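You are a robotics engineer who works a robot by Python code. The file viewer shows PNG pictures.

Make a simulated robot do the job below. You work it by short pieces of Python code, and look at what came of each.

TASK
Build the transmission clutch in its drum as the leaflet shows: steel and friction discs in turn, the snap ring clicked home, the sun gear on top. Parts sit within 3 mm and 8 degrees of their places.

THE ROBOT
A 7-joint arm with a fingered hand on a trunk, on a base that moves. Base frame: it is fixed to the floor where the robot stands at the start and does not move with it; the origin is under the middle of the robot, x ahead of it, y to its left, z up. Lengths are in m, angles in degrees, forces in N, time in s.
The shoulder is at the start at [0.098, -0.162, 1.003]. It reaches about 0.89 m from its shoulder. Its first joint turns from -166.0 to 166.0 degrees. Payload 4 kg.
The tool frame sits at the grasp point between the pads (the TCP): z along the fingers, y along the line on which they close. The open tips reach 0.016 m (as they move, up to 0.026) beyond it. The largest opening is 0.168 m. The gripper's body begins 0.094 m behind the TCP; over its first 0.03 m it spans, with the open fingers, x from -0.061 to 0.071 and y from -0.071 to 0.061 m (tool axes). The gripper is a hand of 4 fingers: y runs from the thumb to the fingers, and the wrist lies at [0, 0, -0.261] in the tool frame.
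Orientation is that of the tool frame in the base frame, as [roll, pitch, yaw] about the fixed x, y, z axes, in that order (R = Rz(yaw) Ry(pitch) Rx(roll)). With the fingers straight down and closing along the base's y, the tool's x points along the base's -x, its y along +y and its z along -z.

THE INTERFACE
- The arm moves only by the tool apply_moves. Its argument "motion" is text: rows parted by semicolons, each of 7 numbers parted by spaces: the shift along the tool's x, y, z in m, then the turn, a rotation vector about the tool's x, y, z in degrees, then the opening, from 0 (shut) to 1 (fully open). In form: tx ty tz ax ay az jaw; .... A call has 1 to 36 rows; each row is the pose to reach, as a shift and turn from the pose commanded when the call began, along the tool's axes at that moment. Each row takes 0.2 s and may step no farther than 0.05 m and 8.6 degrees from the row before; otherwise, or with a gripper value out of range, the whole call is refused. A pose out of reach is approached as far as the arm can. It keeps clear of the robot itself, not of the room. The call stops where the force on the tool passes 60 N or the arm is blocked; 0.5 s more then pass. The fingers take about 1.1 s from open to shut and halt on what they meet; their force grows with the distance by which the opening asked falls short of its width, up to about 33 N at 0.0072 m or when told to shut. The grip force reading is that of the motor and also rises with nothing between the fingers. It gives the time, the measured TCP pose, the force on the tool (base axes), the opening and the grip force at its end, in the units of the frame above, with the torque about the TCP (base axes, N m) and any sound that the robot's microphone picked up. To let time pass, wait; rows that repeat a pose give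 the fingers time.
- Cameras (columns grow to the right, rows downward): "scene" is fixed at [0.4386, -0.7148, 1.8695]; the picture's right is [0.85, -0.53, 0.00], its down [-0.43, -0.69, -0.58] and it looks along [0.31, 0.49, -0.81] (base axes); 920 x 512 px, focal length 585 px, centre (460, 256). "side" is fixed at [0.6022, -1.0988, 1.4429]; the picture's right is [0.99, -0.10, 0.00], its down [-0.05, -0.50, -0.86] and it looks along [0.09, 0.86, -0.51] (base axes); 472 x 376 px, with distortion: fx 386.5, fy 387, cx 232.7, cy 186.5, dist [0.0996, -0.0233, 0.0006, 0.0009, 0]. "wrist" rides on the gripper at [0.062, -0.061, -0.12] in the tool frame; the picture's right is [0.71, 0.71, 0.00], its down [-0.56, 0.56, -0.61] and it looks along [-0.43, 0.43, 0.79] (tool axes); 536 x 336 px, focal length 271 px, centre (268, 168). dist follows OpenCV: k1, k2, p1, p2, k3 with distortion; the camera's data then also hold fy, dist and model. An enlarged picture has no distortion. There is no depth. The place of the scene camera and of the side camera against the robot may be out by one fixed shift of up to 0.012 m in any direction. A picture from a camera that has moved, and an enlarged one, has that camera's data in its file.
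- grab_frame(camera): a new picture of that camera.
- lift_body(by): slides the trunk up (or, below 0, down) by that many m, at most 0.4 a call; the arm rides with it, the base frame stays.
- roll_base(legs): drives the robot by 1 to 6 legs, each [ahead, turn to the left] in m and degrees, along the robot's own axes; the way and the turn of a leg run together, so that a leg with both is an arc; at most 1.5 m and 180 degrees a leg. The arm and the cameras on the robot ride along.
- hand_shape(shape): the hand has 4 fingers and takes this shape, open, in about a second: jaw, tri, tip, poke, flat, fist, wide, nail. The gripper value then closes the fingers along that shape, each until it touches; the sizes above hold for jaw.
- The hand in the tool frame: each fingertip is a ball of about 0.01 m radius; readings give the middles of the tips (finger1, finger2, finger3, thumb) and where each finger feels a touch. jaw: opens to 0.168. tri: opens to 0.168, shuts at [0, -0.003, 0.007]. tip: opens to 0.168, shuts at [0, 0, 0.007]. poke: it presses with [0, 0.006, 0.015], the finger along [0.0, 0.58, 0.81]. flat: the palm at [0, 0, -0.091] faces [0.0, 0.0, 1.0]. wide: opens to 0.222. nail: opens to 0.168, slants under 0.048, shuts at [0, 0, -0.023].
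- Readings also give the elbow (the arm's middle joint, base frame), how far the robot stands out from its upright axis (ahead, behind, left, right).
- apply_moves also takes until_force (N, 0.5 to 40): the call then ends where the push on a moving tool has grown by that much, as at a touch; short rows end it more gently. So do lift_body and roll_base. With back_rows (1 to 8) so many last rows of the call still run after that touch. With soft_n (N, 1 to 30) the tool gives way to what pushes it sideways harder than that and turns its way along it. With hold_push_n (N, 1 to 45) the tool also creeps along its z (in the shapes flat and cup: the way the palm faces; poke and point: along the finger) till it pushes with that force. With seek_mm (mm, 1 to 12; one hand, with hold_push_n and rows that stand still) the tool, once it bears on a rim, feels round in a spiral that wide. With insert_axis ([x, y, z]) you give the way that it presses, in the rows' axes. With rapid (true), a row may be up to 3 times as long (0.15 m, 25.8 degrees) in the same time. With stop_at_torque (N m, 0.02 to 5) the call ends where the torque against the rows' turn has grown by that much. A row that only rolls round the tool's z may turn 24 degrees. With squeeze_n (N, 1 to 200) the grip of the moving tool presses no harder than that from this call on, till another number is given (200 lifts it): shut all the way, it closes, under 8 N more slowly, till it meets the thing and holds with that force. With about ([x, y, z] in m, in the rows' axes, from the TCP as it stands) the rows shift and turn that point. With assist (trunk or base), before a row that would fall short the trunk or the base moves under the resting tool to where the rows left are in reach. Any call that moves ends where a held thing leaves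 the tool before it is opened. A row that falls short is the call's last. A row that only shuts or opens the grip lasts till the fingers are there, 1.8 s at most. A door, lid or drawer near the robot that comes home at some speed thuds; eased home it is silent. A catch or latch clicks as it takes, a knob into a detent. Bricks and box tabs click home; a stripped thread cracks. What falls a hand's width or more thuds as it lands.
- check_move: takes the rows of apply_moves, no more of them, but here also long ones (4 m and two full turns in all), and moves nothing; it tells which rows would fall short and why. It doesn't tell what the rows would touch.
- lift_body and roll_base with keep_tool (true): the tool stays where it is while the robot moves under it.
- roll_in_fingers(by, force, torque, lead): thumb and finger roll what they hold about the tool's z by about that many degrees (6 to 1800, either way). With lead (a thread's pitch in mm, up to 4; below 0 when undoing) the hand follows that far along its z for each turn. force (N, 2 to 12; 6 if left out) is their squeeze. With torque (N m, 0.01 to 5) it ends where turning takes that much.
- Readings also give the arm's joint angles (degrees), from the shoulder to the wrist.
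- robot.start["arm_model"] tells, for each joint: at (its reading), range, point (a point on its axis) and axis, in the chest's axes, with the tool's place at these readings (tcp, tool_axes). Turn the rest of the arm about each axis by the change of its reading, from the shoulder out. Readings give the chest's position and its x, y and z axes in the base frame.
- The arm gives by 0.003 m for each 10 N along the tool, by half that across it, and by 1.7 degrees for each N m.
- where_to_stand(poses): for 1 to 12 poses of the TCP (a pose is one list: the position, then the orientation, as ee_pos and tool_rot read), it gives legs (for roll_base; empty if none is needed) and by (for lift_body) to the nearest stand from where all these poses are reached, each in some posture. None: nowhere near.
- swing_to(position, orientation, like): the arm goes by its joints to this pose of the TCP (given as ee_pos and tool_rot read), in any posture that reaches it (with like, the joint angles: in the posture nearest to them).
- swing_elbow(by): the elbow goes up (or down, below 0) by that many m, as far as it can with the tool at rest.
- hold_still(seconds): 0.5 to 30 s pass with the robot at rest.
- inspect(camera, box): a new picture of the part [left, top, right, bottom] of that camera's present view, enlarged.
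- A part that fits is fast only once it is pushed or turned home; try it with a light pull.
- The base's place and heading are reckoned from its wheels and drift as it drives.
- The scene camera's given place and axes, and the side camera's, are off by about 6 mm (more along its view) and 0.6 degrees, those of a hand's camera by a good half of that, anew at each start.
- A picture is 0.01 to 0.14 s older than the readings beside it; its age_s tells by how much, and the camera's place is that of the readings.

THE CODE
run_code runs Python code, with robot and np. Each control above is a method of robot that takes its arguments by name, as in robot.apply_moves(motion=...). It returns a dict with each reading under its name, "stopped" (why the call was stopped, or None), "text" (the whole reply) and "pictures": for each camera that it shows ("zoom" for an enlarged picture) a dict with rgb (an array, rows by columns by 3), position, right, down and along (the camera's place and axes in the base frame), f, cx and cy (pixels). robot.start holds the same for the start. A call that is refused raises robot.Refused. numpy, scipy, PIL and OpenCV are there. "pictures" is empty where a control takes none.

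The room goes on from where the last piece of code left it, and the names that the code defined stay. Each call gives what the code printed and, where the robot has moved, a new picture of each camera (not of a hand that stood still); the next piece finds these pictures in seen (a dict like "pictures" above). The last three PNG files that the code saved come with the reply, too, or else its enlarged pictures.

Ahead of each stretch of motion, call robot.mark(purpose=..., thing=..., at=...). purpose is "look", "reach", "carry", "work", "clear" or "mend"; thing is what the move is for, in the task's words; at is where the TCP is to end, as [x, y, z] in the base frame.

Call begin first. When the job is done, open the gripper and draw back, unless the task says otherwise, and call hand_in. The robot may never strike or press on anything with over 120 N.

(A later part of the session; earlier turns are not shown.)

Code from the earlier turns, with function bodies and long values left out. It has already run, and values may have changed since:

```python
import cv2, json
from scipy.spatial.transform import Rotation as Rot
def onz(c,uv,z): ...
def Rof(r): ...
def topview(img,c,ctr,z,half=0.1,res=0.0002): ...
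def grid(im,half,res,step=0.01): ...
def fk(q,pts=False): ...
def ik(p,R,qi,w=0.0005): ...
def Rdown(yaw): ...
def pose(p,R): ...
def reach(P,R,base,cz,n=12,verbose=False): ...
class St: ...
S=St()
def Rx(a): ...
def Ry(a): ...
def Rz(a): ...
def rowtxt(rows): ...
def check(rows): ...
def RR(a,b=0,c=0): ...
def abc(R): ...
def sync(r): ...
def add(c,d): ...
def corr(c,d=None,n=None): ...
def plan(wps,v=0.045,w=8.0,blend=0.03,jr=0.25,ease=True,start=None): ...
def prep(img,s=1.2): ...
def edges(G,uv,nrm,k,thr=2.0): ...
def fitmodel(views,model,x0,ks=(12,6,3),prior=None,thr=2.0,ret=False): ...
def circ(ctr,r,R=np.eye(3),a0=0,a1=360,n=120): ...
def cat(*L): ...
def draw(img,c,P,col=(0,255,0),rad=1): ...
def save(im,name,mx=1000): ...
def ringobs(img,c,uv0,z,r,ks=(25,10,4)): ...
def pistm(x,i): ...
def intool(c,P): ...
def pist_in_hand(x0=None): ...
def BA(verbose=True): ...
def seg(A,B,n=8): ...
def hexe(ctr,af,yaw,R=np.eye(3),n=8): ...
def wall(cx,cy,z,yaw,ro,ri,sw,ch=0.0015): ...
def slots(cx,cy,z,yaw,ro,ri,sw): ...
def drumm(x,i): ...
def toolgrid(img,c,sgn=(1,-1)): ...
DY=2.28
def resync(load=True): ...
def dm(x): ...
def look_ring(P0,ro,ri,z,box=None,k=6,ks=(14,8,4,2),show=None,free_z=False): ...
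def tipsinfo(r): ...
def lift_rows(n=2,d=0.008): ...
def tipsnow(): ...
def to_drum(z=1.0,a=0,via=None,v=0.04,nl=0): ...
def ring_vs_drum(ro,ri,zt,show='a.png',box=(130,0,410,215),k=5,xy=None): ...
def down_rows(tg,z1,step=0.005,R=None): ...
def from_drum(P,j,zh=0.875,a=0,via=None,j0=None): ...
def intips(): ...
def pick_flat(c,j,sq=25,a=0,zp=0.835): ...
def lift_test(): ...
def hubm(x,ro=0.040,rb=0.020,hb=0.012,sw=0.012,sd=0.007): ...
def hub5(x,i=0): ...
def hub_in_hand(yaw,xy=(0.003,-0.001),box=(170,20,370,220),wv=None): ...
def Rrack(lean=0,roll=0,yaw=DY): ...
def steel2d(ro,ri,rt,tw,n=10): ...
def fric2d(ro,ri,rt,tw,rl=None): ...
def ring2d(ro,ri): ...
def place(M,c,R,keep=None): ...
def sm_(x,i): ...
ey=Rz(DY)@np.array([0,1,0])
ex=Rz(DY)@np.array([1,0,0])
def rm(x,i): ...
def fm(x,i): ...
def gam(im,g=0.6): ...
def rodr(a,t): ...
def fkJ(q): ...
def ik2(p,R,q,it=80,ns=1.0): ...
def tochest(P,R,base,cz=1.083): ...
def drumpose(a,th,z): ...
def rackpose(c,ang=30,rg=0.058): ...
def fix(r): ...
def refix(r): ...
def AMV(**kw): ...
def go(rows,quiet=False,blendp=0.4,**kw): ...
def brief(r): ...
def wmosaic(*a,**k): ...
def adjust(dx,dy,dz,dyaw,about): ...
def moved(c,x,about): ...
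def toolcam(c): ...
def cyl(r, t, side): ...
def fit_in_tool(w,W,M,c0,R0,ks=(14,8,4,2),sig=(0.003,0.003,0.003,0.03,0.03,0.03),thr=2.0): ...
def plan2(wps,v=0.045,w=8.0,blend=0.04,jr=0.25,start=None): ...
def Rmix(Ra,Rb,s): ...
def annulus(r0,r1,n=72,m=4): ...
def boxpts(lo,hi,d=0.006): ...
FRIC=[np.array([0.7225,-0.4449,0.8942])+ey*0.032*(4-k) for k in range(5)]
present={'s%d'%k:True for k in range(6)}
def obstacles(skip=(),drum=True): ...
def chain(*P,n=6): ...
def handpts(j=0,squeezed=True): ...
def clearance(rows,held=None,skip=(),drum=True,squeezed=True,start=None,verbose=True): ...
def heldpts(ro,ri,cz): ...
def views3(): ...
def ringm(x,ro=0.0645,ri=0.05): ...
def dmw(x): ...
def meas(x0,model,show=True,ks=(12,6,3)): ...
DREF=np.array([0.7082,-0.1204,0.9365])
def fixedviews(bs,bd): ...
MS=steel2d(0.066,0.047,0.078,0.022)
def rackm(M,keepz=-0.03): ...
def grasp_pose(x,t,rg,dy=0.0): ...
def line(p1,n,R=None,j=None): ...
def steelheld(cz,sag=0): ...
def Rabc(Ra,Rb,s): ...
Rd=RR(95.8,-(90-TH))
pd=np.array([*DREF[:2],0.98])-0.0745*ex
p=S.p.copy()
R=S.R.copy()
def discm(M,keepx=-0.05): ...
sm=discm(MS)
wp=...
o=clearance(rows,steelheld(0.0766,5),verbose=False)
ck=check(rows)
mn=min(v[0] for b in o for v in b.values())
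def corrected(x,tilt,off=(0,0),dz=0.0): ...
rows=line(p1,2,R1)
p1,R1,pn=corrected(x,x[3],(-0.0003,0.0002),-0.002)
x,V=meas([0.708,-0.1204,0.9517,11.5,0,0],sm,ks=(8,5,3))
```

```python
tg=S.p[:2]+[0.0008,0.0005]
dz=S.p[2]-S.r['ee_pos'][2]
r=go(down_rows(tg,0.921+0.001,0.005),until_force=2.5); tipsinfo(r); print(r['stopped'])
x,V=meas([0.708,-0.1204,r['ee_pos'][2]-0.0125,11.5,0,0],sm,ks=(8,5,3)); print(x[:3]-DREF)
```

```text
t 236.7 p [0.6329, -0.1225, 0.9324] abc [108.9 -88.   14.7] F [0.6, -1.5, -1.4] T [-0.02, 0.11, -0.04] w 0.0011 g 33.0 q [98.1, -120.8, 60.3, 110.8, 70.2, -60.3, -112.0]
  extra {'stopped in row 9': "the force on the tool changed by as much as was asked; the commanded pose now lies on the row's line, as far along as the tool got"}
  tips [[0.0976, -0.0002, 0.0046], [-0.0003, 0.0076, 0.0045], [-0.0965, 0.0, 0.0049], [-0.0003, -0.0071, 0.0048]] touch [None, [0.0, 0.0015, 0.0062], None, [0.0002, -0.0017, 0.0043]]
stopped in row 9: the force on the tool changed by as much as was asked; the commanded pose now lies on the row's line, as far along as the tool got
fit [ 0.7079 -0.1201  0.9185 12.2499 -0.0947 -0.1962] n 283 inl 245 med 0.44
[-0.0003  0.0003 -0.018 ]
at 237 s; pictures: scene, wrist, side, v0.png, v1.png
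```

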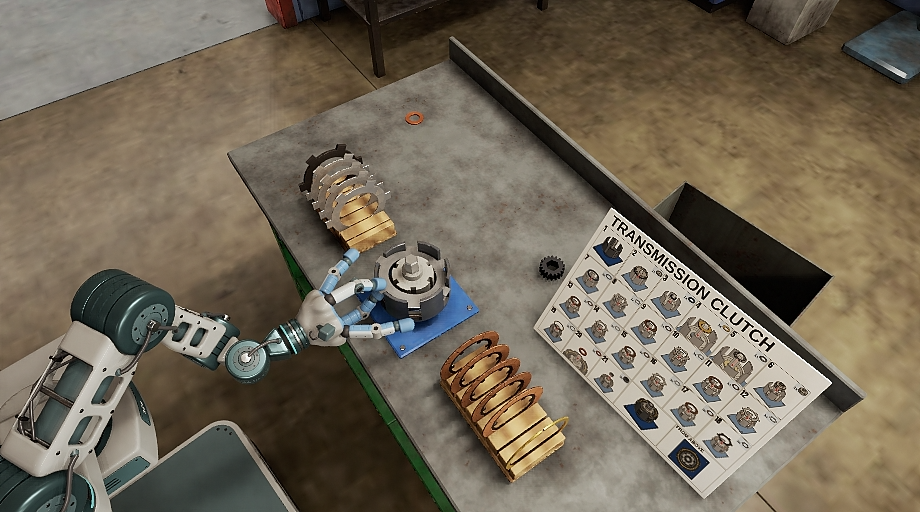

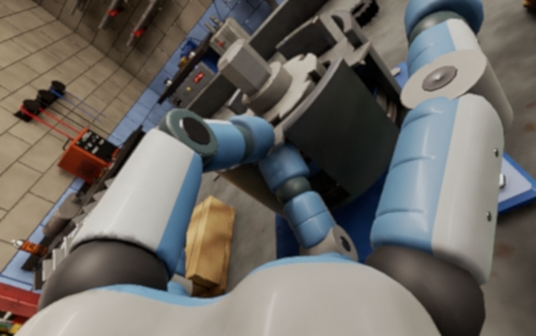

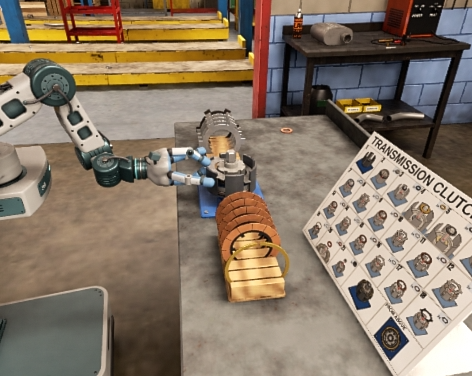

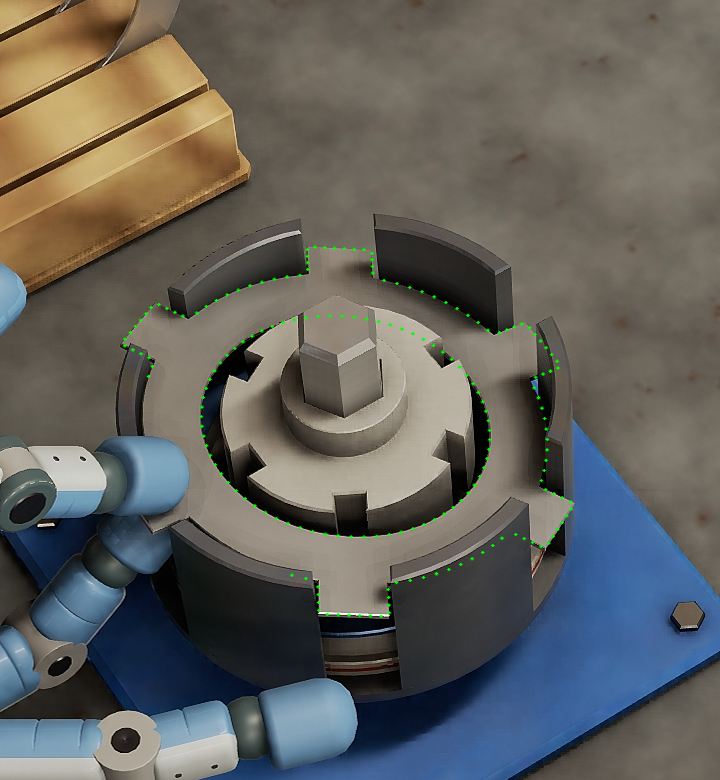

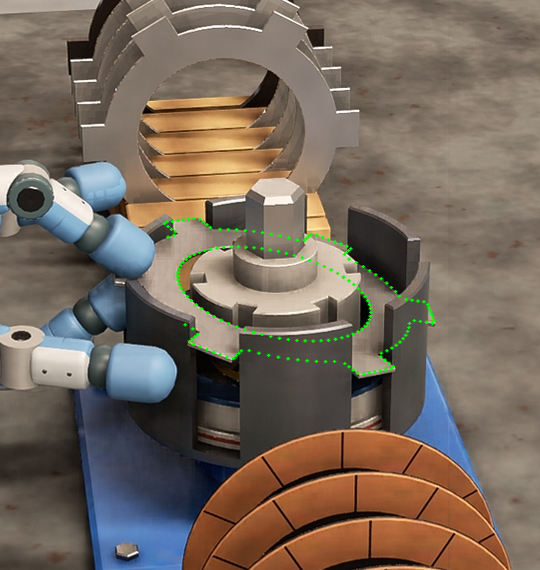

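```python
tg=S.p[:2]+[0.0,-0.0004]
r=go(down_rows(tg,S.p[2]-0.0115,0.004),until_force=5); tipsinfo(r); print(r['stopped'])
x,V=meas([0.708,-0.1204,r['ee_pos'][2]-0.013,11.5,0,0],sm,ks=(8,5,3)); print(x[:3]-DREF)
```

```text
t 238.5 p [0.634, -0.1217, 0.9208] abc [106.7 -88.2  12.5] F [0.8, -1.8, -0.3] T [0.02, 0.03, -0.02] w 0.0011 g 32.5 q [99.1, -121.6, 63.3, 108.3, 71.1, -60.7, -111.0]
  tips [[0.0976, -0.0002, 0.0046], [-0.0003, 0.0076, 0.0045], [-0.0965, 0.0, 0.0049], [-0.0003, -0.0071, 0.0048]] touch [None, [0.0004, 0.0011, 0.006], None, [-0.0008, -0.0013, 0.0044]]
None
fit [ 0.7082 -0.1202  0.9086 10.8085 -0.0209 -0.0459] n 264 inl 219 med 0.48
[-0.      0.0002 -0.0279]
at 238 s; pictures: scene, wrist, side, v0.png, v1.png
```

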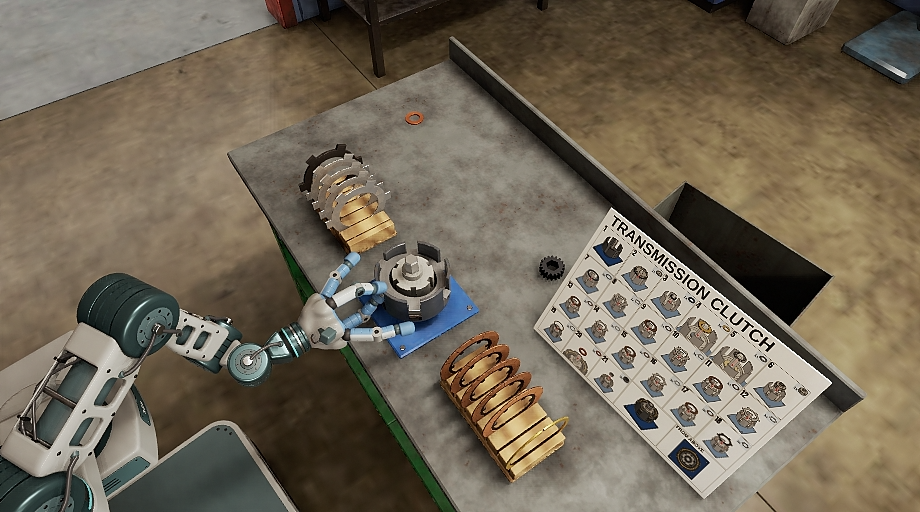

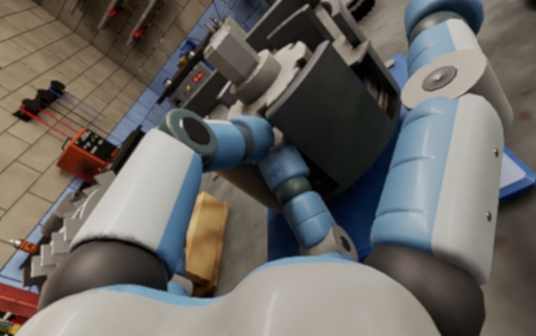

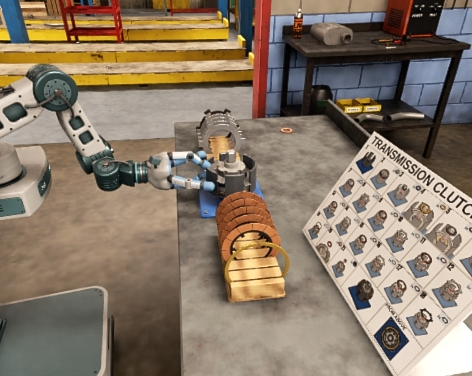

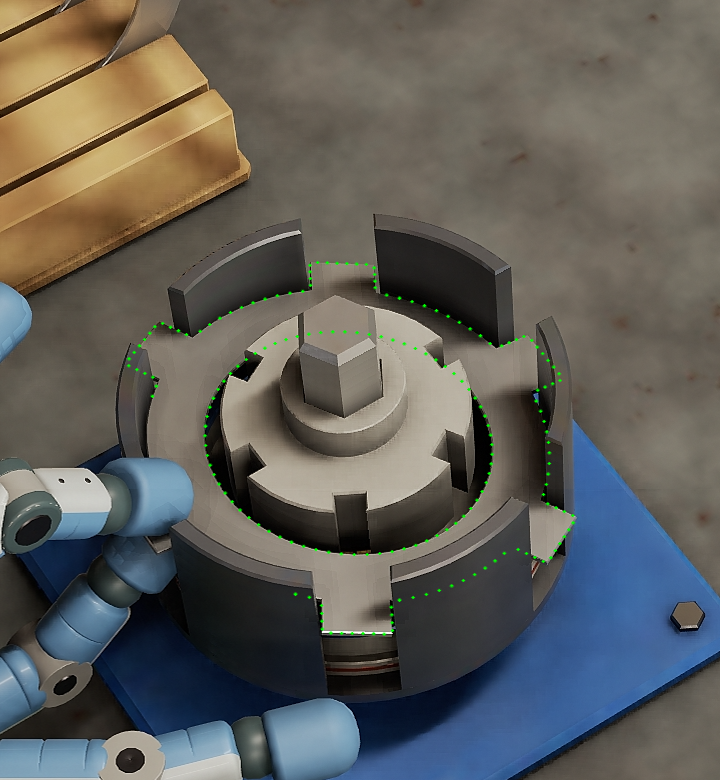

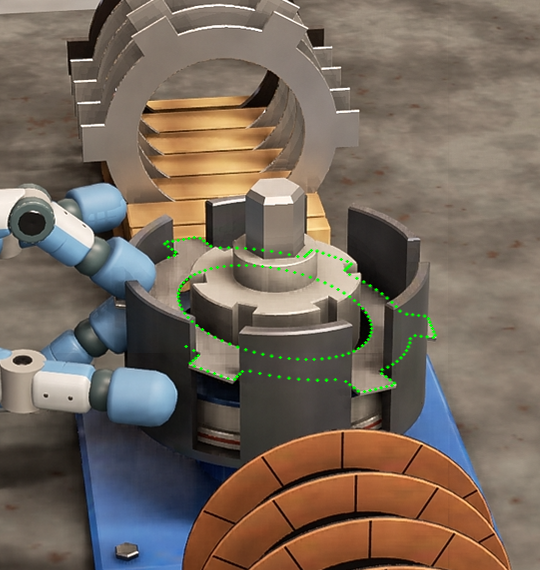

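```python
def release(thing,back=0.032,up=0.0):
    p=S.p.copy(); R=S.R.copy()
    robot.mark(purpose='clear',thing=thing,at=list(p-back*ex+[0,0,0.004]))
    rows=[(p+[0,0,up*0.5],R,0.05)]+[(p-d*ex+[0,0,up+h],R,0.05) for d,h in ((0.003,0),(0.009,0),(0.018,0.001),(back,0.004))]
    r=go(rows); tipsinfo(r); print(r['stopped']); return r
r=release('steel disc',0.03)
x,V=meas([0.708,-0.1204,0.897,0,0,0],discm(MS,-0.1),ks=(8,4,3)); print(x[:3]-DREF)
MF=fric2d(0.065,0.0416,0.035,0.008,0.047)
Vf=fixedviews((425,315,535,420),(200,180,290,270))
mf=rackm(MF,0.0)
x0=np.r_[FRIC[0],0,0,0]
im=np.hstack([cv2.resize(draw(w,c,mf(x0)[0]),(600,600)) for w,c in Vf]); save(im,'v2.png',1300)
```

```text
t 240.6 p [0.6036, -0.1225, 0.9245] abc [112.7 -88.4  18.4] F [-1.3, 0.6, -0.5] T [0.0, -0.01, -0.03] w 0.0077 g 0.1 q [109.4, -131.5, 64.3, 108.1, 72.3, -61.5, -109.6]
  tips [[0.1155, 0.0001, -0.0051], [0.0002, 0.0121, 0.0058], [-0.115, -0.0002, -0.0049], [0.0001, -0.0127, 0.0059]] touch None
None
fit [ 0.7089 -0.1208  0.8963  0.2575  0.1322  0.0618] n 273 inl 222 med 0.49
[ 0.0007 -0.0004 -0.0402]
at 241 s; pictures: scene, wrist, side, v0.png, v1.png, v2.png
```

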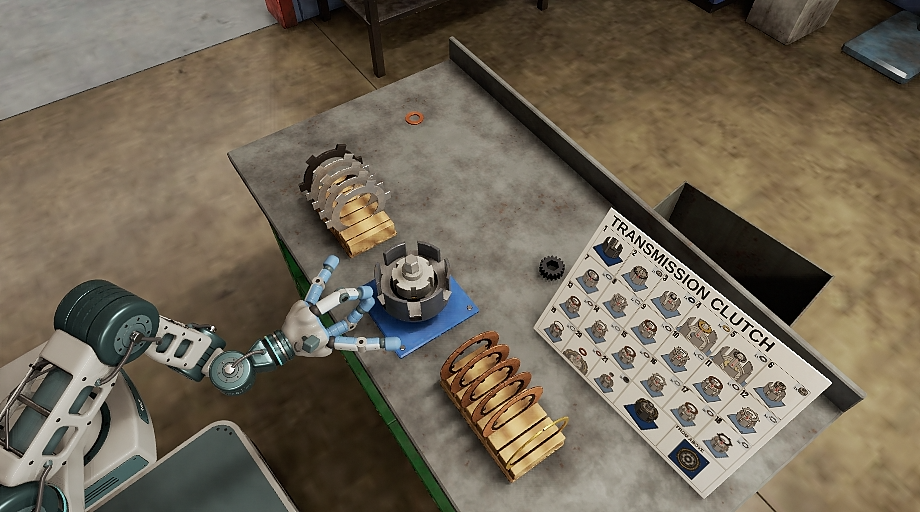

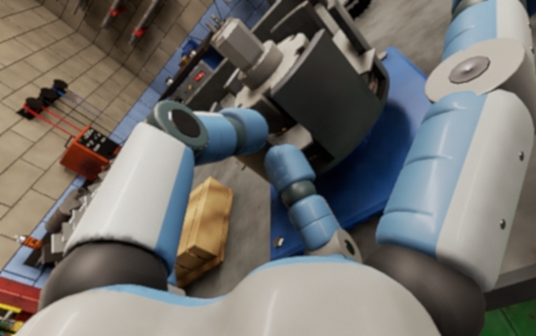

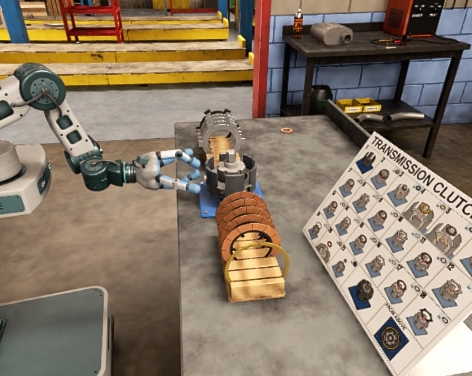

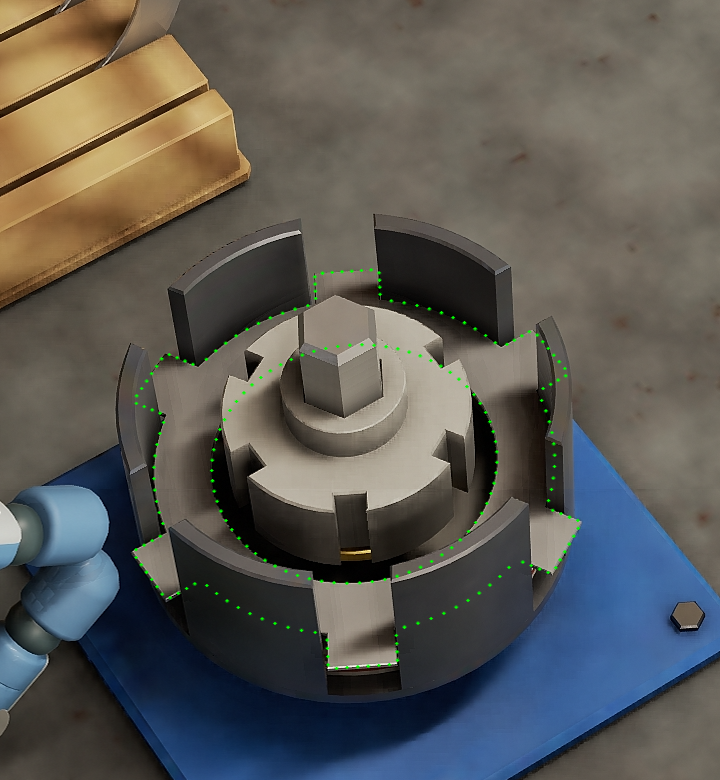

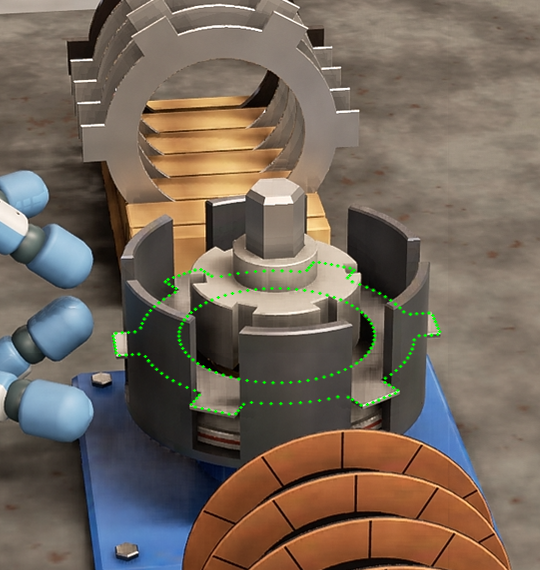

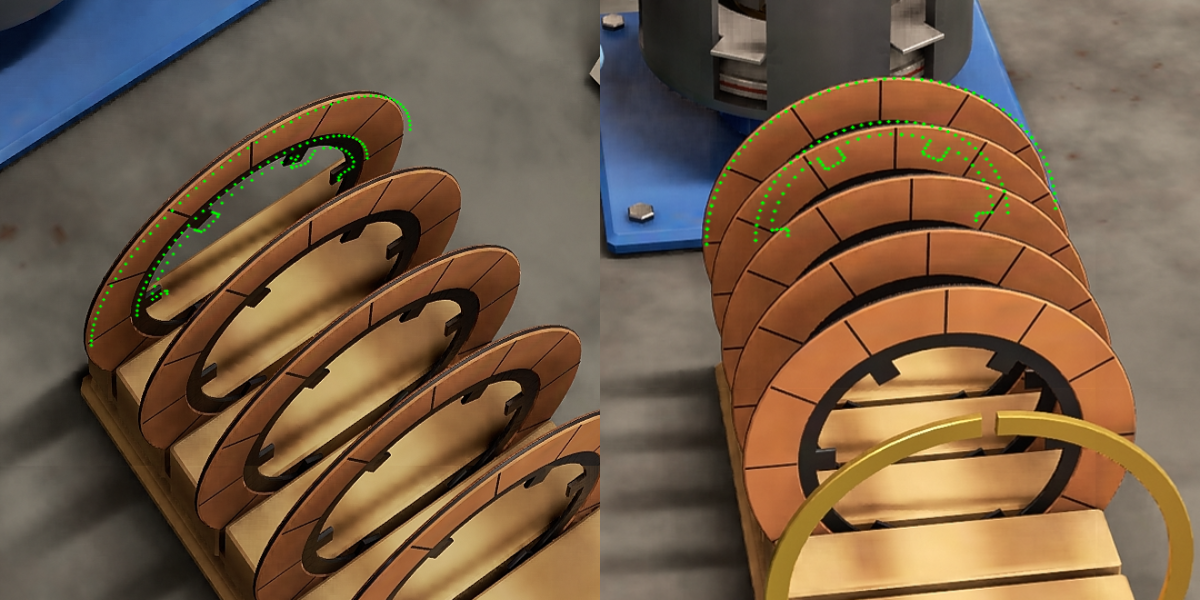

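```python
Vf=fixedviews((425,315,575,465),(200,180,300,290))
GV=[(prep(w),c) for w,c in Vf]
def fm_all(x,i):
    L=[]
    for k in range(5):
        c=x[:3]+ey*0.032*(4-k)+ey*x[4+k*3]
        R=Rrack(x[5+k*3],x[6+k*3],DY+x[3])
        if i==0 or k==4: keep=lambda P:P[:,1]>-0.01
        else: keep=lambda P:(P[:,1]>0.03)&(np.hypot(P[:,0],P[:,1])>0.06)
        L.append(place(MF,c,R,keep=keep))
    return cat(*L)
x0=np.r_[0.7215,-0.443,0.8935,0,np.zeros(15)]
sig=np.r_[.005,.005,.005,1,np.tile([0.0007,2,2],5)]
xa=fitmodel(GV,fm_all,x0,ks=(10,6,3),prior=lambda x:(x-x0)/sig)
for i,(w,c) in enumerate(Vf): save(draw(w,c,fm_all(xa,i)[0]),'v%d.png'%i)
XF=[np.r_[xa[:3]+ey*(0.032*(4-k)+xa[4+k*3]),xa[5+k*3],xa[6+k*3],xa[3]] for k in range(5)]
for x_ in XF: print(x_)
```

```text
fit [ 0.7213 -0.4433  0.8935  0.1547  0.0002 -0.1431 -0.6161  0.0001 -0.2952 -0.7889 -0.     -0.3138 -1.0398 -0.0001 -0.3656 -1.0805 -0.0001 -0.3809 -0.1725] n 1264 inl 1144 med 0.47
[ 0.7162 -0.3151  0.8935 -0.1431 -0.6161  0.1547]
[ 0.7174 -0.3473  0.8935 -0.2952 -0.7889  0.1547]
[ 0.7187 -0.3793  0.8935 -0.3138 -1.0398  0.1547]
[ 0.72   -0.4114  0.8935 -0.3656 -1.0805  0.1547]
[ 0.7213 -0.4434  0.8935 -0.3809 -0.1725  0.1547]
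at 241 s; pictures: v0.png, v1.png
```

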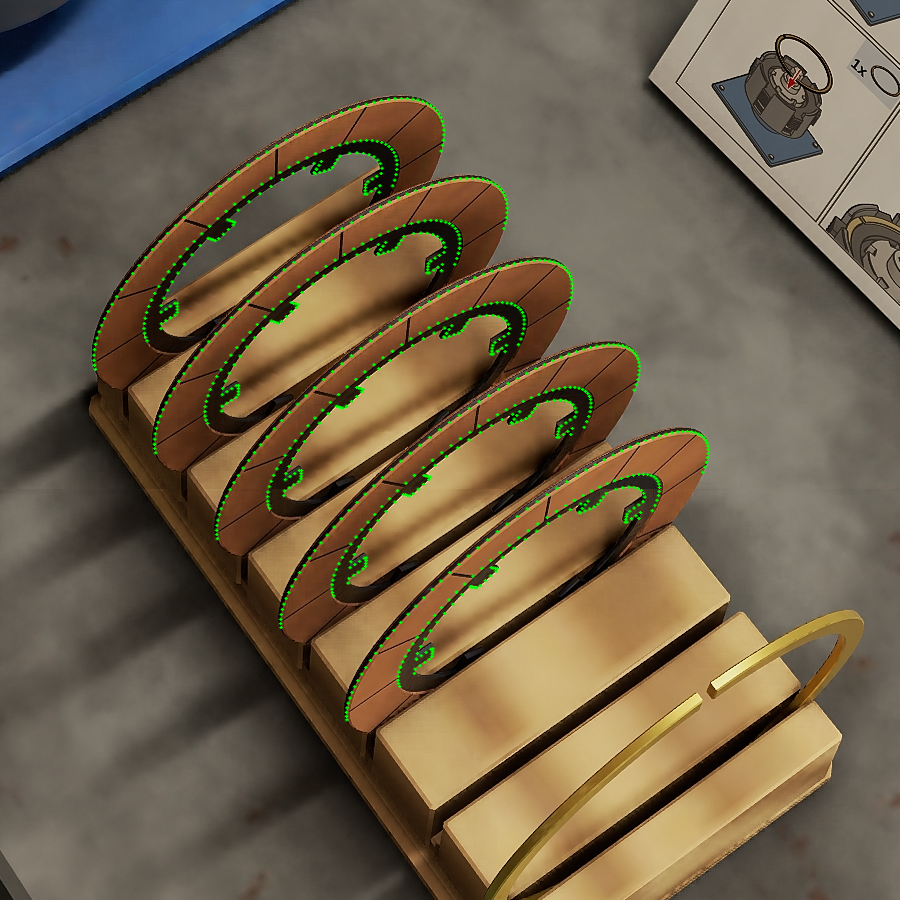

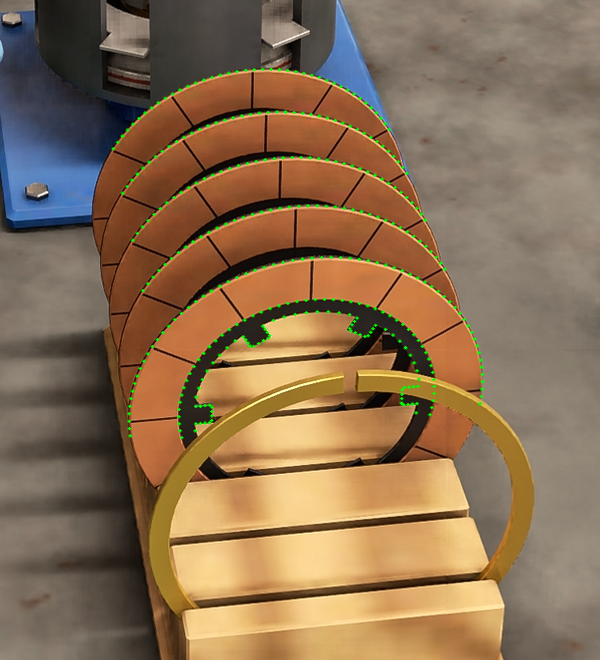

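```python
for k in range(5): FRIC[k]=XF[k][:3]+ey*0.0015
def minclr(o): return [round(min(v[0] for v in b.values())*1000) for b in o]
def reach_rows(P,Rs,u,pre=0.022):
    p=S.p.copy(); R=S.R.copy(); e=P+0.048*u
    a=p+(e-p)*[0,0.13,0.52]+[-0.004,0,0]; b=p+(e-p)*[0.55,0.76,1]+[0,0,0.012]
    return plan2([(a,Rmix(R,Rs,0.22),0.05),(b,Rmix(R,Rs,0.78),0.05),(e,Rs,0.05),(P+pre*u,Rs,0.05)])
P,Rs,u=grasp_pose(XF[0],0.003,0.0645,0.0003); print(P,abc(Rs))
rows=reach_rows(P,Rs,u); o=clearance(rows,squeezed=False); ck=check(rows); print(ck)
```

```text
[ 0.6845 -0.3145  0.9497] [  2.4347  -0.1431 -29.3839]
0 [ 0.603 -0.126  0.929] pinch:15(drum)
1 [ 0.602 -0.132  0.937] pinch:16(drum)
2 [ 0.601 -0.14   0.949] pinch:19(drum)
3 [ 0.601 -0.15   0.959] pinch:22(drum)
4 [ 0.604 -0.164  0.965] pinch:26(drum)
5 [ 0.609 -0.18   0.971] pinch:29(drum)
6 [ 0.613 -0.195  0.977] pinch:35(drum)
7 [ 0.618 -0.211  0.982] 
8 [ 0.623 -0.226  0.988] 
9 [ 0.627 -0.242  0.994] 
10 [ 0.632 -0.257  0.999] 
11 [ 0.637 -0.273  1.002] 
12 [ 0.646 -0.288  0.999] 
13 [ 0.654 -0.303  0.994] pinch:37(f0)
14 [ 0.666 -0.313  0.981] pinch:21(f0)
15 [ 0.674 -0.315  0.969] pinch:9(f0)
every row is in reach
fingertips at the last pose, as now bent (base frame): [[0.569, -0.319, 0.918], [0.675, -0.302, 0.964], [0.77, -0.31, 1.03], [0.676, -0.327, 0.964]]
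at 241 s; pictures: scene, wrist, side
```

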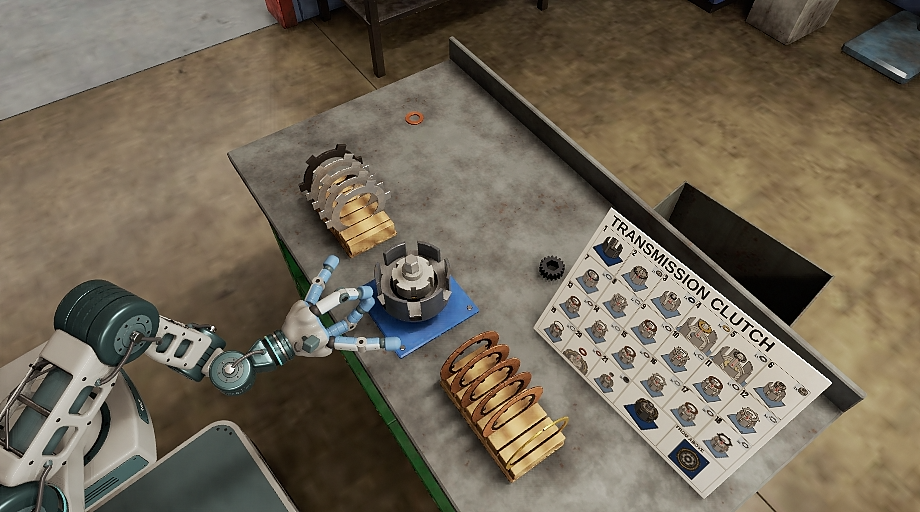

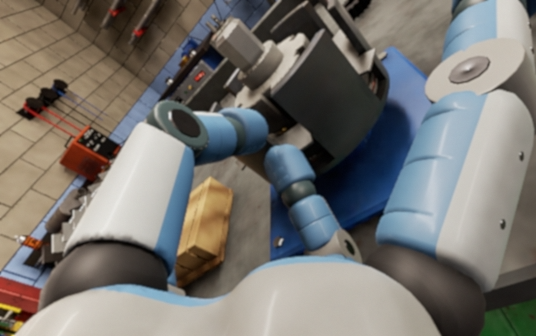

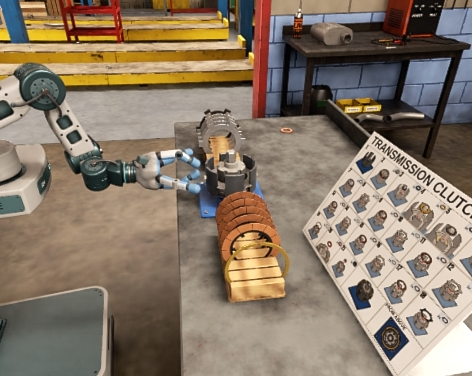

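```python
robot.mark(purpose='reach',thing='friction disc',at=list(P))
r=go(rows); tipsinfo(r)
def wristcheck(xd,M,t,rg,keep):
    mm=lambda x:place(M,x[:3],Rrack(x[3],x[4],DY+x[5]),keep=keep)
    ww,cw=wmosaic(150,0,420,240,k=3); cwc=corr(cw)
    xw=fitmodel([(prep(ww),cwc)],lambda x,i:mm(x),xd,ks=(10,6,4,2),prior=lambda x:(x-xd)/np.array([.001,.001,.001,.5,.3,.3]))
    im=draw(ww,cwc,mm(xd)[0],(255,0,0)); save(draw(im,cwc,mm(xw)[0]),'v2.png')
    Rt=Rof(S.r); pt=np.array(S.r['ee_pos'])
    d=[Rt.T@(grasp_pose(x_,t,rg)[0]-pt) for x_ in (xd,xw)]; print('in tool',d); return d
d=wristcheck(XF[0],MF,0.003,0.0645,lambda P:(P[:,1]>-0.02)&(P[:,0]<-0.01))
```

```text
t 244.2 p [0.6731, -0.314, 0.9702] abc [  2.1  -0.2 -29.4] F [-0.7, 0.7, 0.1] T [-0.02, 0.01, 0.0] w 0.0088 g 0.1 q [82.9, -62.3, 30.9, 83.0, -8.2, 37.2, -97.1]
  tips [[0.1236, -0.0001, -0.0116], [-0.0004, 0.0136, 0.0072], [-0.1242, 0.0003, -0.0124], [-0.0009, -0.0144, 0.0059]] touch None
fit [ 0.7192 -0.3176  0.8905 -2.1415 -0.6162 -2.4186] n 73 inl 63 med 0.48
in tool [array([ 0.0002, -0.0012,  0.0234]), array([-0.0011, -0.0004,  0.0276])]
at 244 s; pictures: scene, wrist, side, v2.png
```

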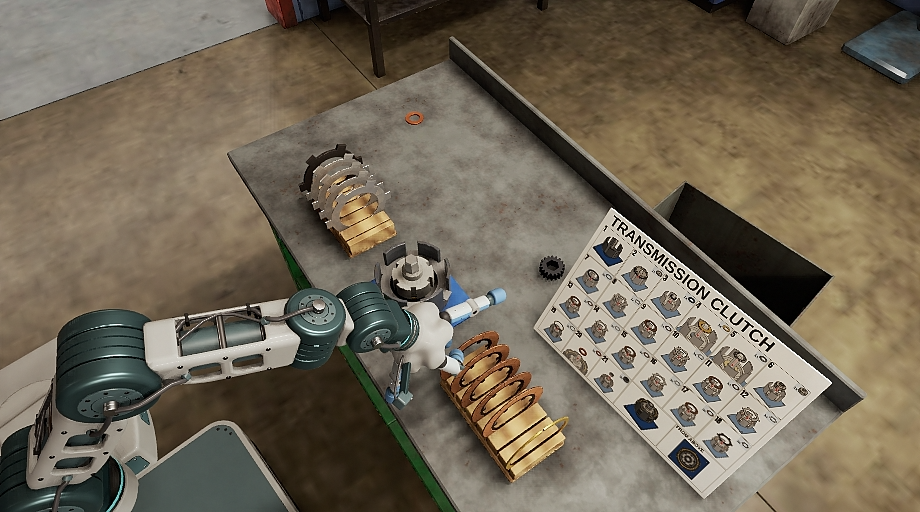

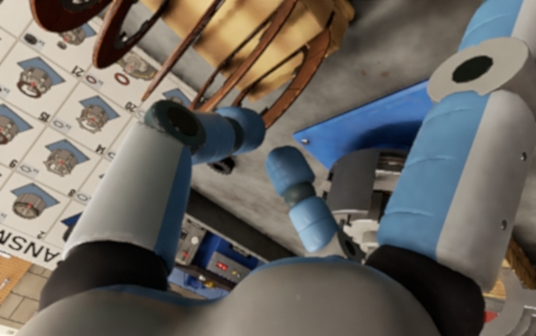

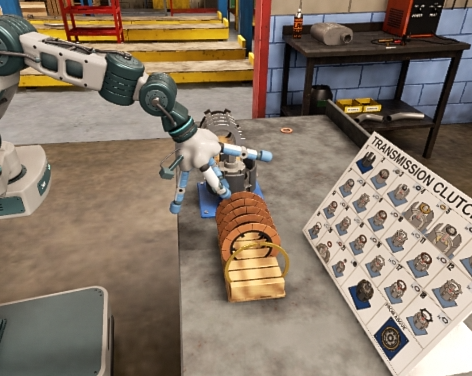

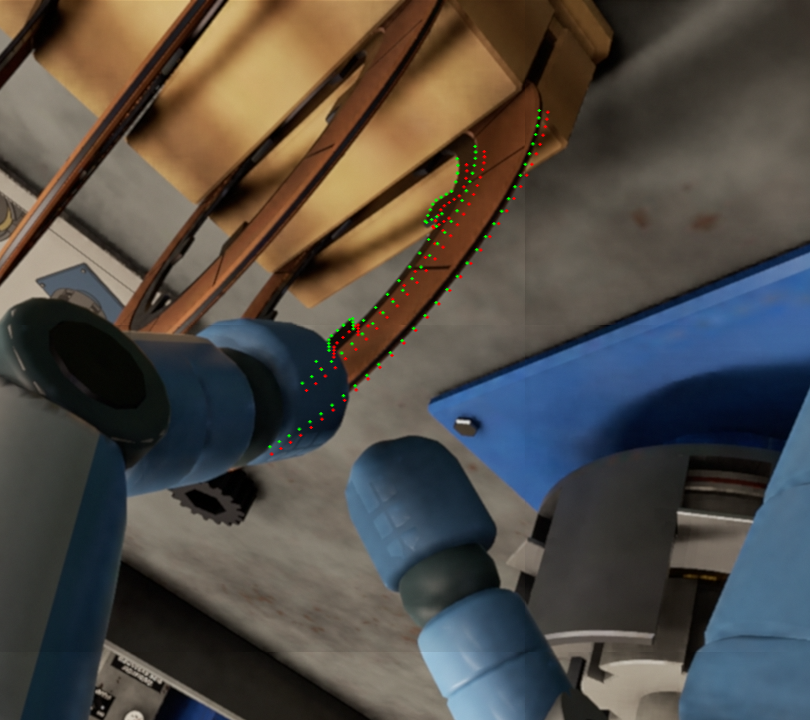

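```python
ww,cw=wmosaic(200,0,350,150,k=6); cwc=corr(cw)
def fric3(xd,d,t=0.003):
    R=Rrack(xd[3],xd[4],DY+xd[5]); c=xd[:3]+d
    return cat(place(circ([0,0,-t],0.065,a0=125,a1=200,n=40),c,R),place(circ([0,0,0],0.047,a0=125,a1=200,n=40),c,R),place(circ([0,0,-0.0005],0.0416,a0=128,a1=172,n=20),c,R))
Rt=Rof(S.r)
mm=lambda x:cat(fric3(XF[0],Rt@x),fric3(XF[1],Rt@x))
x0=np.array([0,-0.003,0])
xw=fitmodel([(prep(ww,2),cwc)],lambda x,i:mm(x),x0,ks=(14,8,5),prior=lambda x:(x-x0)/np.array([.0007,.003,.0007]),thr=1.0)
im=draw(ww,cwc,mm(xw*0)[0],(255,0,0)); save(draw(im,cwc,mm(xw)[0]),'v2.png')
V=fixedviews((400,290,510,400),(185,150,270,240)); 
tips=np.array(S.r['fingertips'])@Rt.T+S.r['ee_pos']
for i,(w,c) in enumerate(V): save(draw(w,c,tips,(255,0,0),3),'v%d.png'%i)
```

```text
fit [-0.0014 -0.0026  0.002 ] n 143 inl 81 med 0.88
at 244 s; pictures: v2.png, v0.png, v1.png
```

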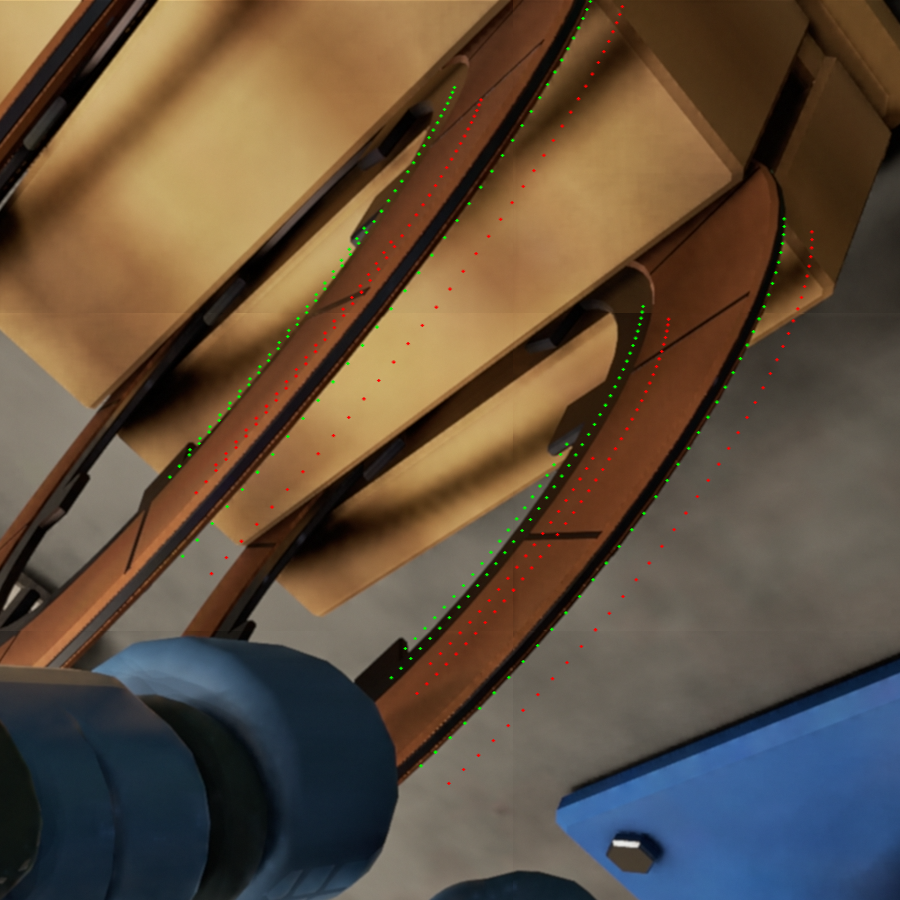

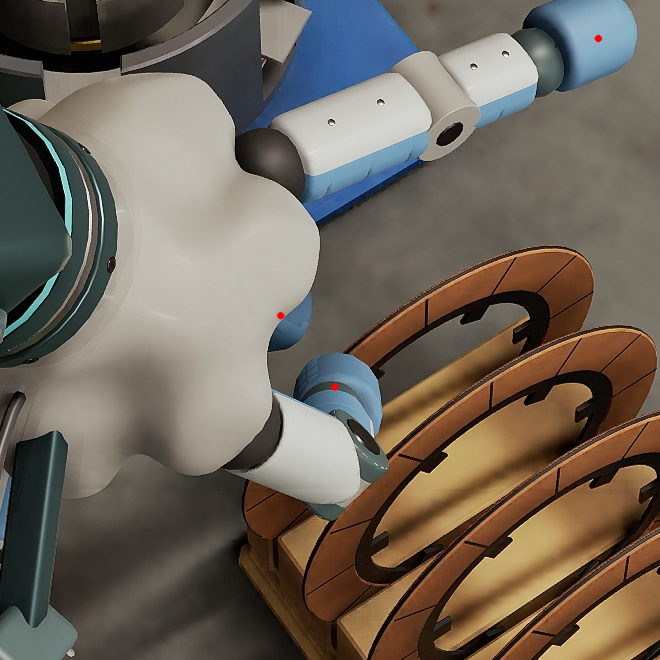

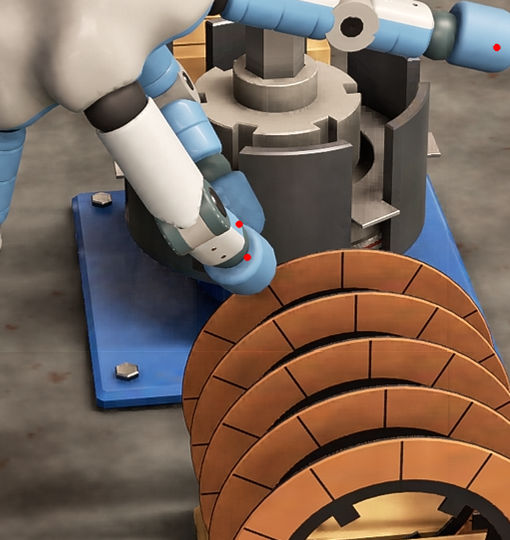

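```python
def grab(dtool):
    Rt=Rof(S.r); tgt=S.p+Rt@np.array(dtool)
    r=go(line(tgt,5),until_force=3.5); tipsinfo(r); print(r['stopped'])
    if not r['stopped']:
        r=go([(S.p,S.R,0.0)],squeeze_n=200); tipsinfo(r)
    return r
r=grab([-0.0003,-0.0014,0.0245])
ww,cw=wmosaic(180,20,380,220,k=4); save(ww,'v2.png')
```

```text
t 245.7 p [0.6855, -0.3149, 0.9477] abc [  2.4  -0.1 -29.4] F [0.0, 0.3, -0.7] T [-0.01, 0.0, -0.01] w 0.0088 g 0.1 q [81.4, -60.8, 34.5, 81.8, -7.9, 34.6, -97.5]
  tips [[0.1236, -0.0001, -0.0116], [-0.0004, 0.0136, 0.0072], [-0.1242, 0.0003, -0.0124], [-0.0009, -0.0144, 0.0059]] touch None
None
t 246.8 p [0.6853, -0.3148, 0.9477] abc [  2.4  -0.1 -29.4] F [-0.6, -0.9, 0.7] T [0.0, 0.0, -0.01] w 0.0006 g 33.1 q [81.4, -60.9, 34.5, 81.9, -7.9, 34.6, -97.5]
  extra {'mean force': [0.17, -0.04, 0.02]}
  tips [[0.1204, 0.0002, -0.0085], [-0.0001, 0.0068, 0.0066], [-0.1194, 0.0, -0.0092], [0.0, -0.0078, 0.0051]] touch [None, [0.0005, 0.0009, 0.0064], None, [-0.0001, -0.0017, 0.0054]]
at 247 s; pictures: scene, wrist, side, v2.png
```

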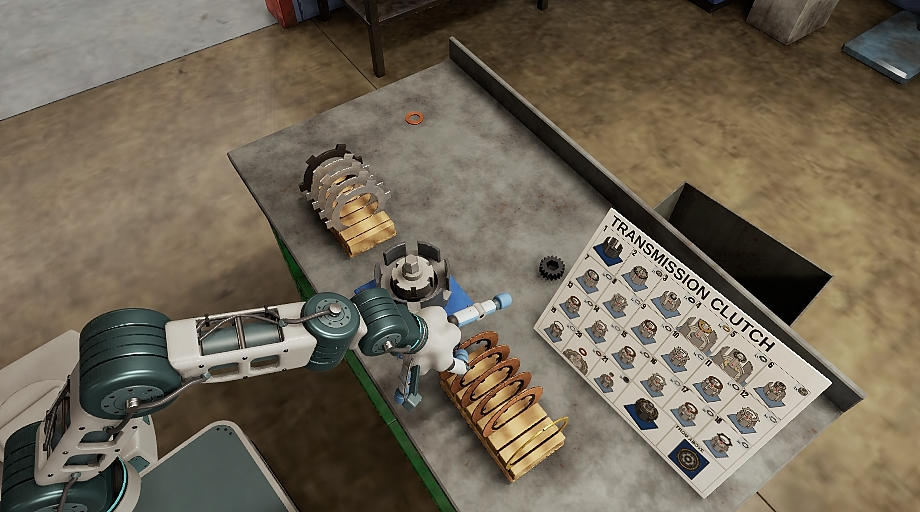

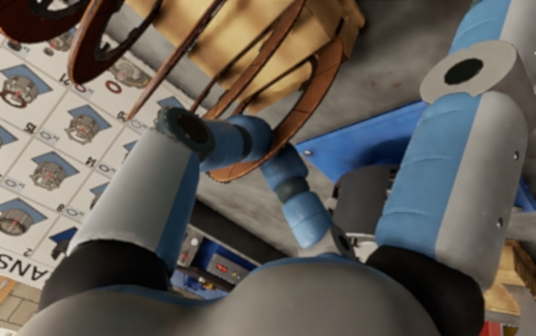

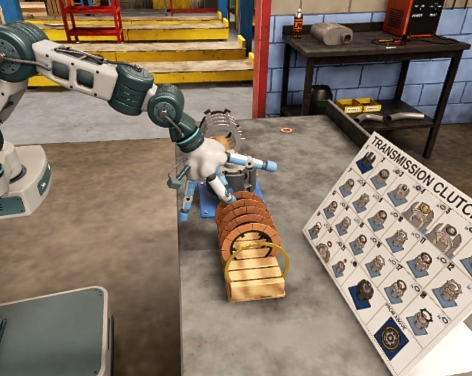

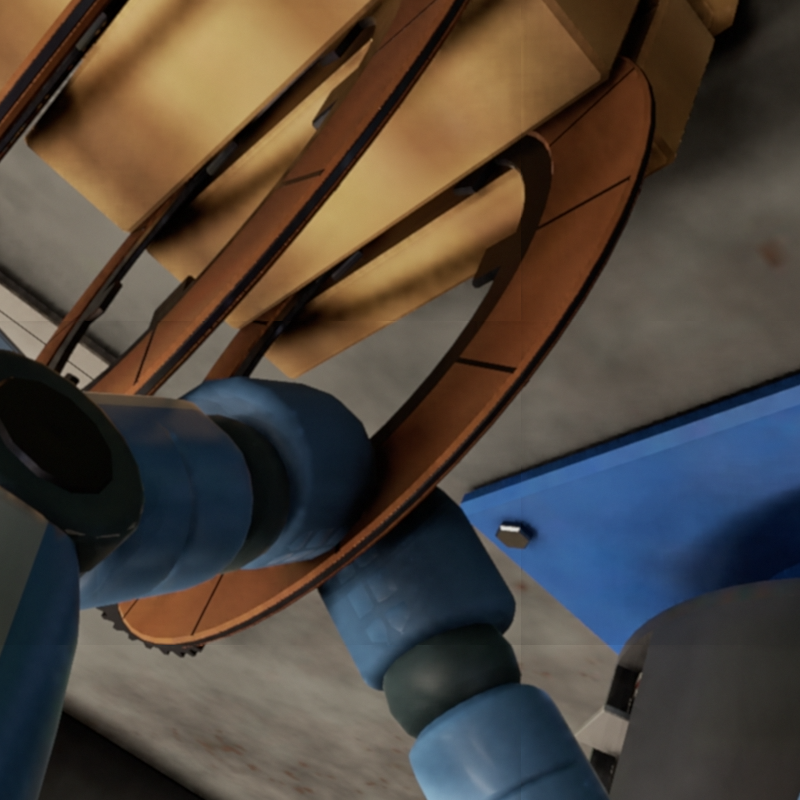

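```python
def fricheld(cz,sag=0): return (annulus(0.035,0.065,m=6)[:,[0,2,1]]+[0,0,cz])@Rx(-sag).T
def lift_rows(h=0.05):
    p=S.p.copy(); R=S.R.copy(); n=R[:,1]; up=np.array([0,0,1.])-n*n[2]; up/=np.linalg.norm(up)
    return [(p+up*d*h,R,0) for d in (0.08,0.3,0.65,1.0)]
def plan3(wps,start,**k):
    """plan2 without the slow start, to follow on from a moving row"""
    rows=plan2(wps,start=start,**k); return rows[1:] if np.linalg.norm(rows[1][0]-start[0])<0.048 and np.degrees(np.linalg.norm(Rot.from_matrix(start[1].T@rows[1][1]).as_rotvec()))<8.4 else rows
def carry_fric(Rd,pd,h=0.048,zt=1.065):
    L=lift_rows(h); p,R,_=L[-1]
    wp=[([p[0]-0.012,p[1]+0.022,zt-0.012],Rmix(R,Rd,0.3),0),([0.655,p[1]+(pd[1]-p[1])*0.42,zt],Rmix(R,Rd,0.6),0),([0.646,p[1]+(pd[1]-p[1])*0.8,zt-0.018],Rmix(R,Rd,0.88),0),(pd+[0,0,0.035],Rd,0),(pd,Rd,0)]
    return L+plan3(wp,L[-1],blend=0.04)
present['f0']=False
Rd=RR(95.3,-85); pd=np.array([*DREF[:2],0.975])-0.0625*ex+[-0.001,0,0]
rows=carry_fric(Rd,pd); o=clearance(rows,fricheld(0.063,4)); ck=check(rows); print(ck)
```

```text
0 [ 0.686 -0.315  0.952] pinch:4(f1) held:-0(frack)
1 [ 0.686 -0.315  0.962] pinch:6(f1) held:-0(frack)
2 [ 0.686 -0.315  0.979] pinch:14(f1) held:0(frack)
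3 [ 0.686 -0.315  0.996] pinch:25(f1) held:2(frack)
4 [ 0.685 -0.313  1.001] pinch:34(f1) held:13(frack)
5 [ 0.682 -0.309  1.011] held:22(frack)
6 [ 0.679 -0.304  1.025] held:26(f1)
7 [ 0.676 -0.298  1.039] held:22(f1)
8 [ 0.673 -0.291  1.051] held:20(f1)
9 [ 0.669 -0.278  1.056] held:23(f1)
10 [ 0.664 -0.264  1.059] held:31(f1)
11 [ 0.66  -0.25   1.062] 
12 [ 0.656 -0.234  1.064] 
13 [ 0.653 -0.216  1.061] 
14 [ 0.65  -0.197  1.056] 
15 [ 0.648 -0.178  1.051] 
16 [ 0.646 -0.158  1.042] 
17 [ 0.645 -0.135  1.02 ] held:33(drum)
18 [ 0.645 -0.124  0.99 ] pinch:18(drum) held:17(drum)
19 [ 0.645 -0.123  0.975] spread:39(drum) pinch:5(drum) held:16(drum)
every row is in reach
fingertips at the last pose, as now bent (base frame): [[0.646, -0.243, 0.976], [0.649, -0.123, 0.968], [0.624, -0.004, 0.976], [0.65, -0.122, 0.983]]
at 247 s; pictures: scene, wrist, side
```

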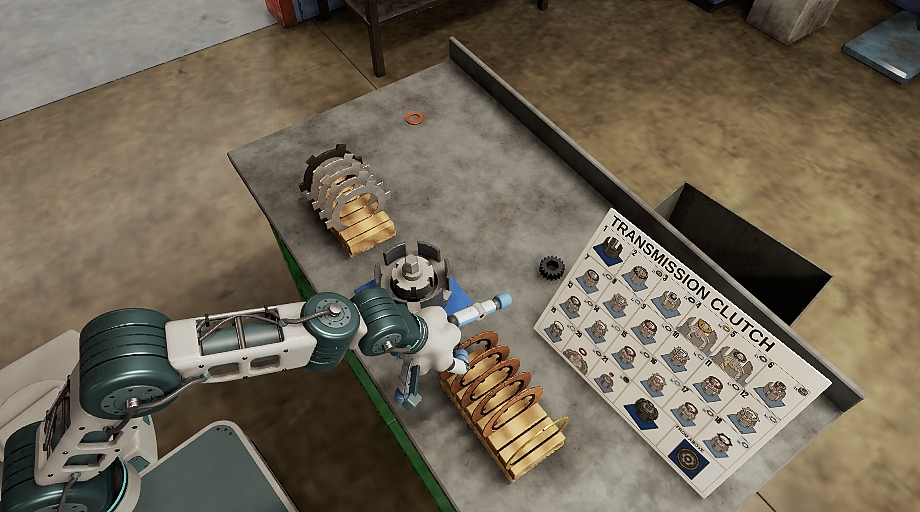

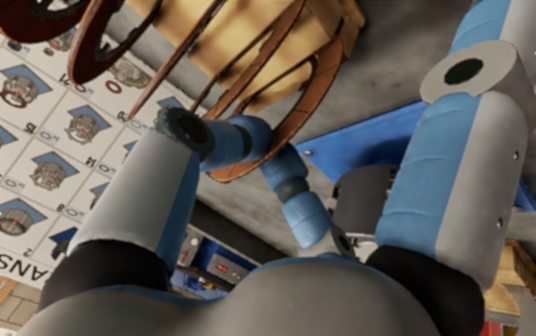

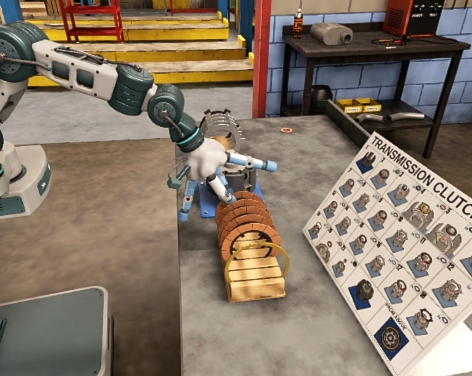

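```python
pd[2]=0.978
rows=carry_fric(Rd,pd,h=0.05,zt=1.06); o=clearance(rows,fricheld(0.063,4),verbose=False); print(minclr(o))
robot.mark(purpose='carry',thing='friction disc',at=[0.645,-0.123,0.93])
r=go(rows); tipsinfo(r)
fm=discm(MF,-0.04)
x,V=meas([0.708,-0.1204,0.969,9,0,0],fm,ks=(16,10,6,3)); print(x[:3]-DREF)
```

```text
[0, 0, 0, 4, 20, 26, 22, 20, 22, 30, 40, 53, 69, 70, 59, 48, 34, 18, 8]
t 251.1 p [0.6448, -0.1211, 0.9791] abc [ 97.3 -85.    2.3] F [0.2, -0.6, -1.1] T [-0.02, 0.05, -0.02] w 0.0014 g 33.4 q [99.8, -116.8, 44.3, 114.9, 41.0, -56.8, -142.2]
  tips [[0.0977, 0.0002, 0.0043], [-0.0001, 0.0068, 0.0066], [-0.0977, -0.0001, 0.0048], [0.0, -0.0078, 0.0051]] touch [None, [0.0001, 0.0009, 0.006], None, [-0.0005, -0.0019, 0.0053]]
fit [ 0.7053 -0.1176  0.9737  5.89   -0.2978  0.1113] n 526 inl 432 med 0.49
[-0.0029  0.0028  0.0372]
at 251 s; pictures: scene, wrist, side, v0.png, v1.png
```

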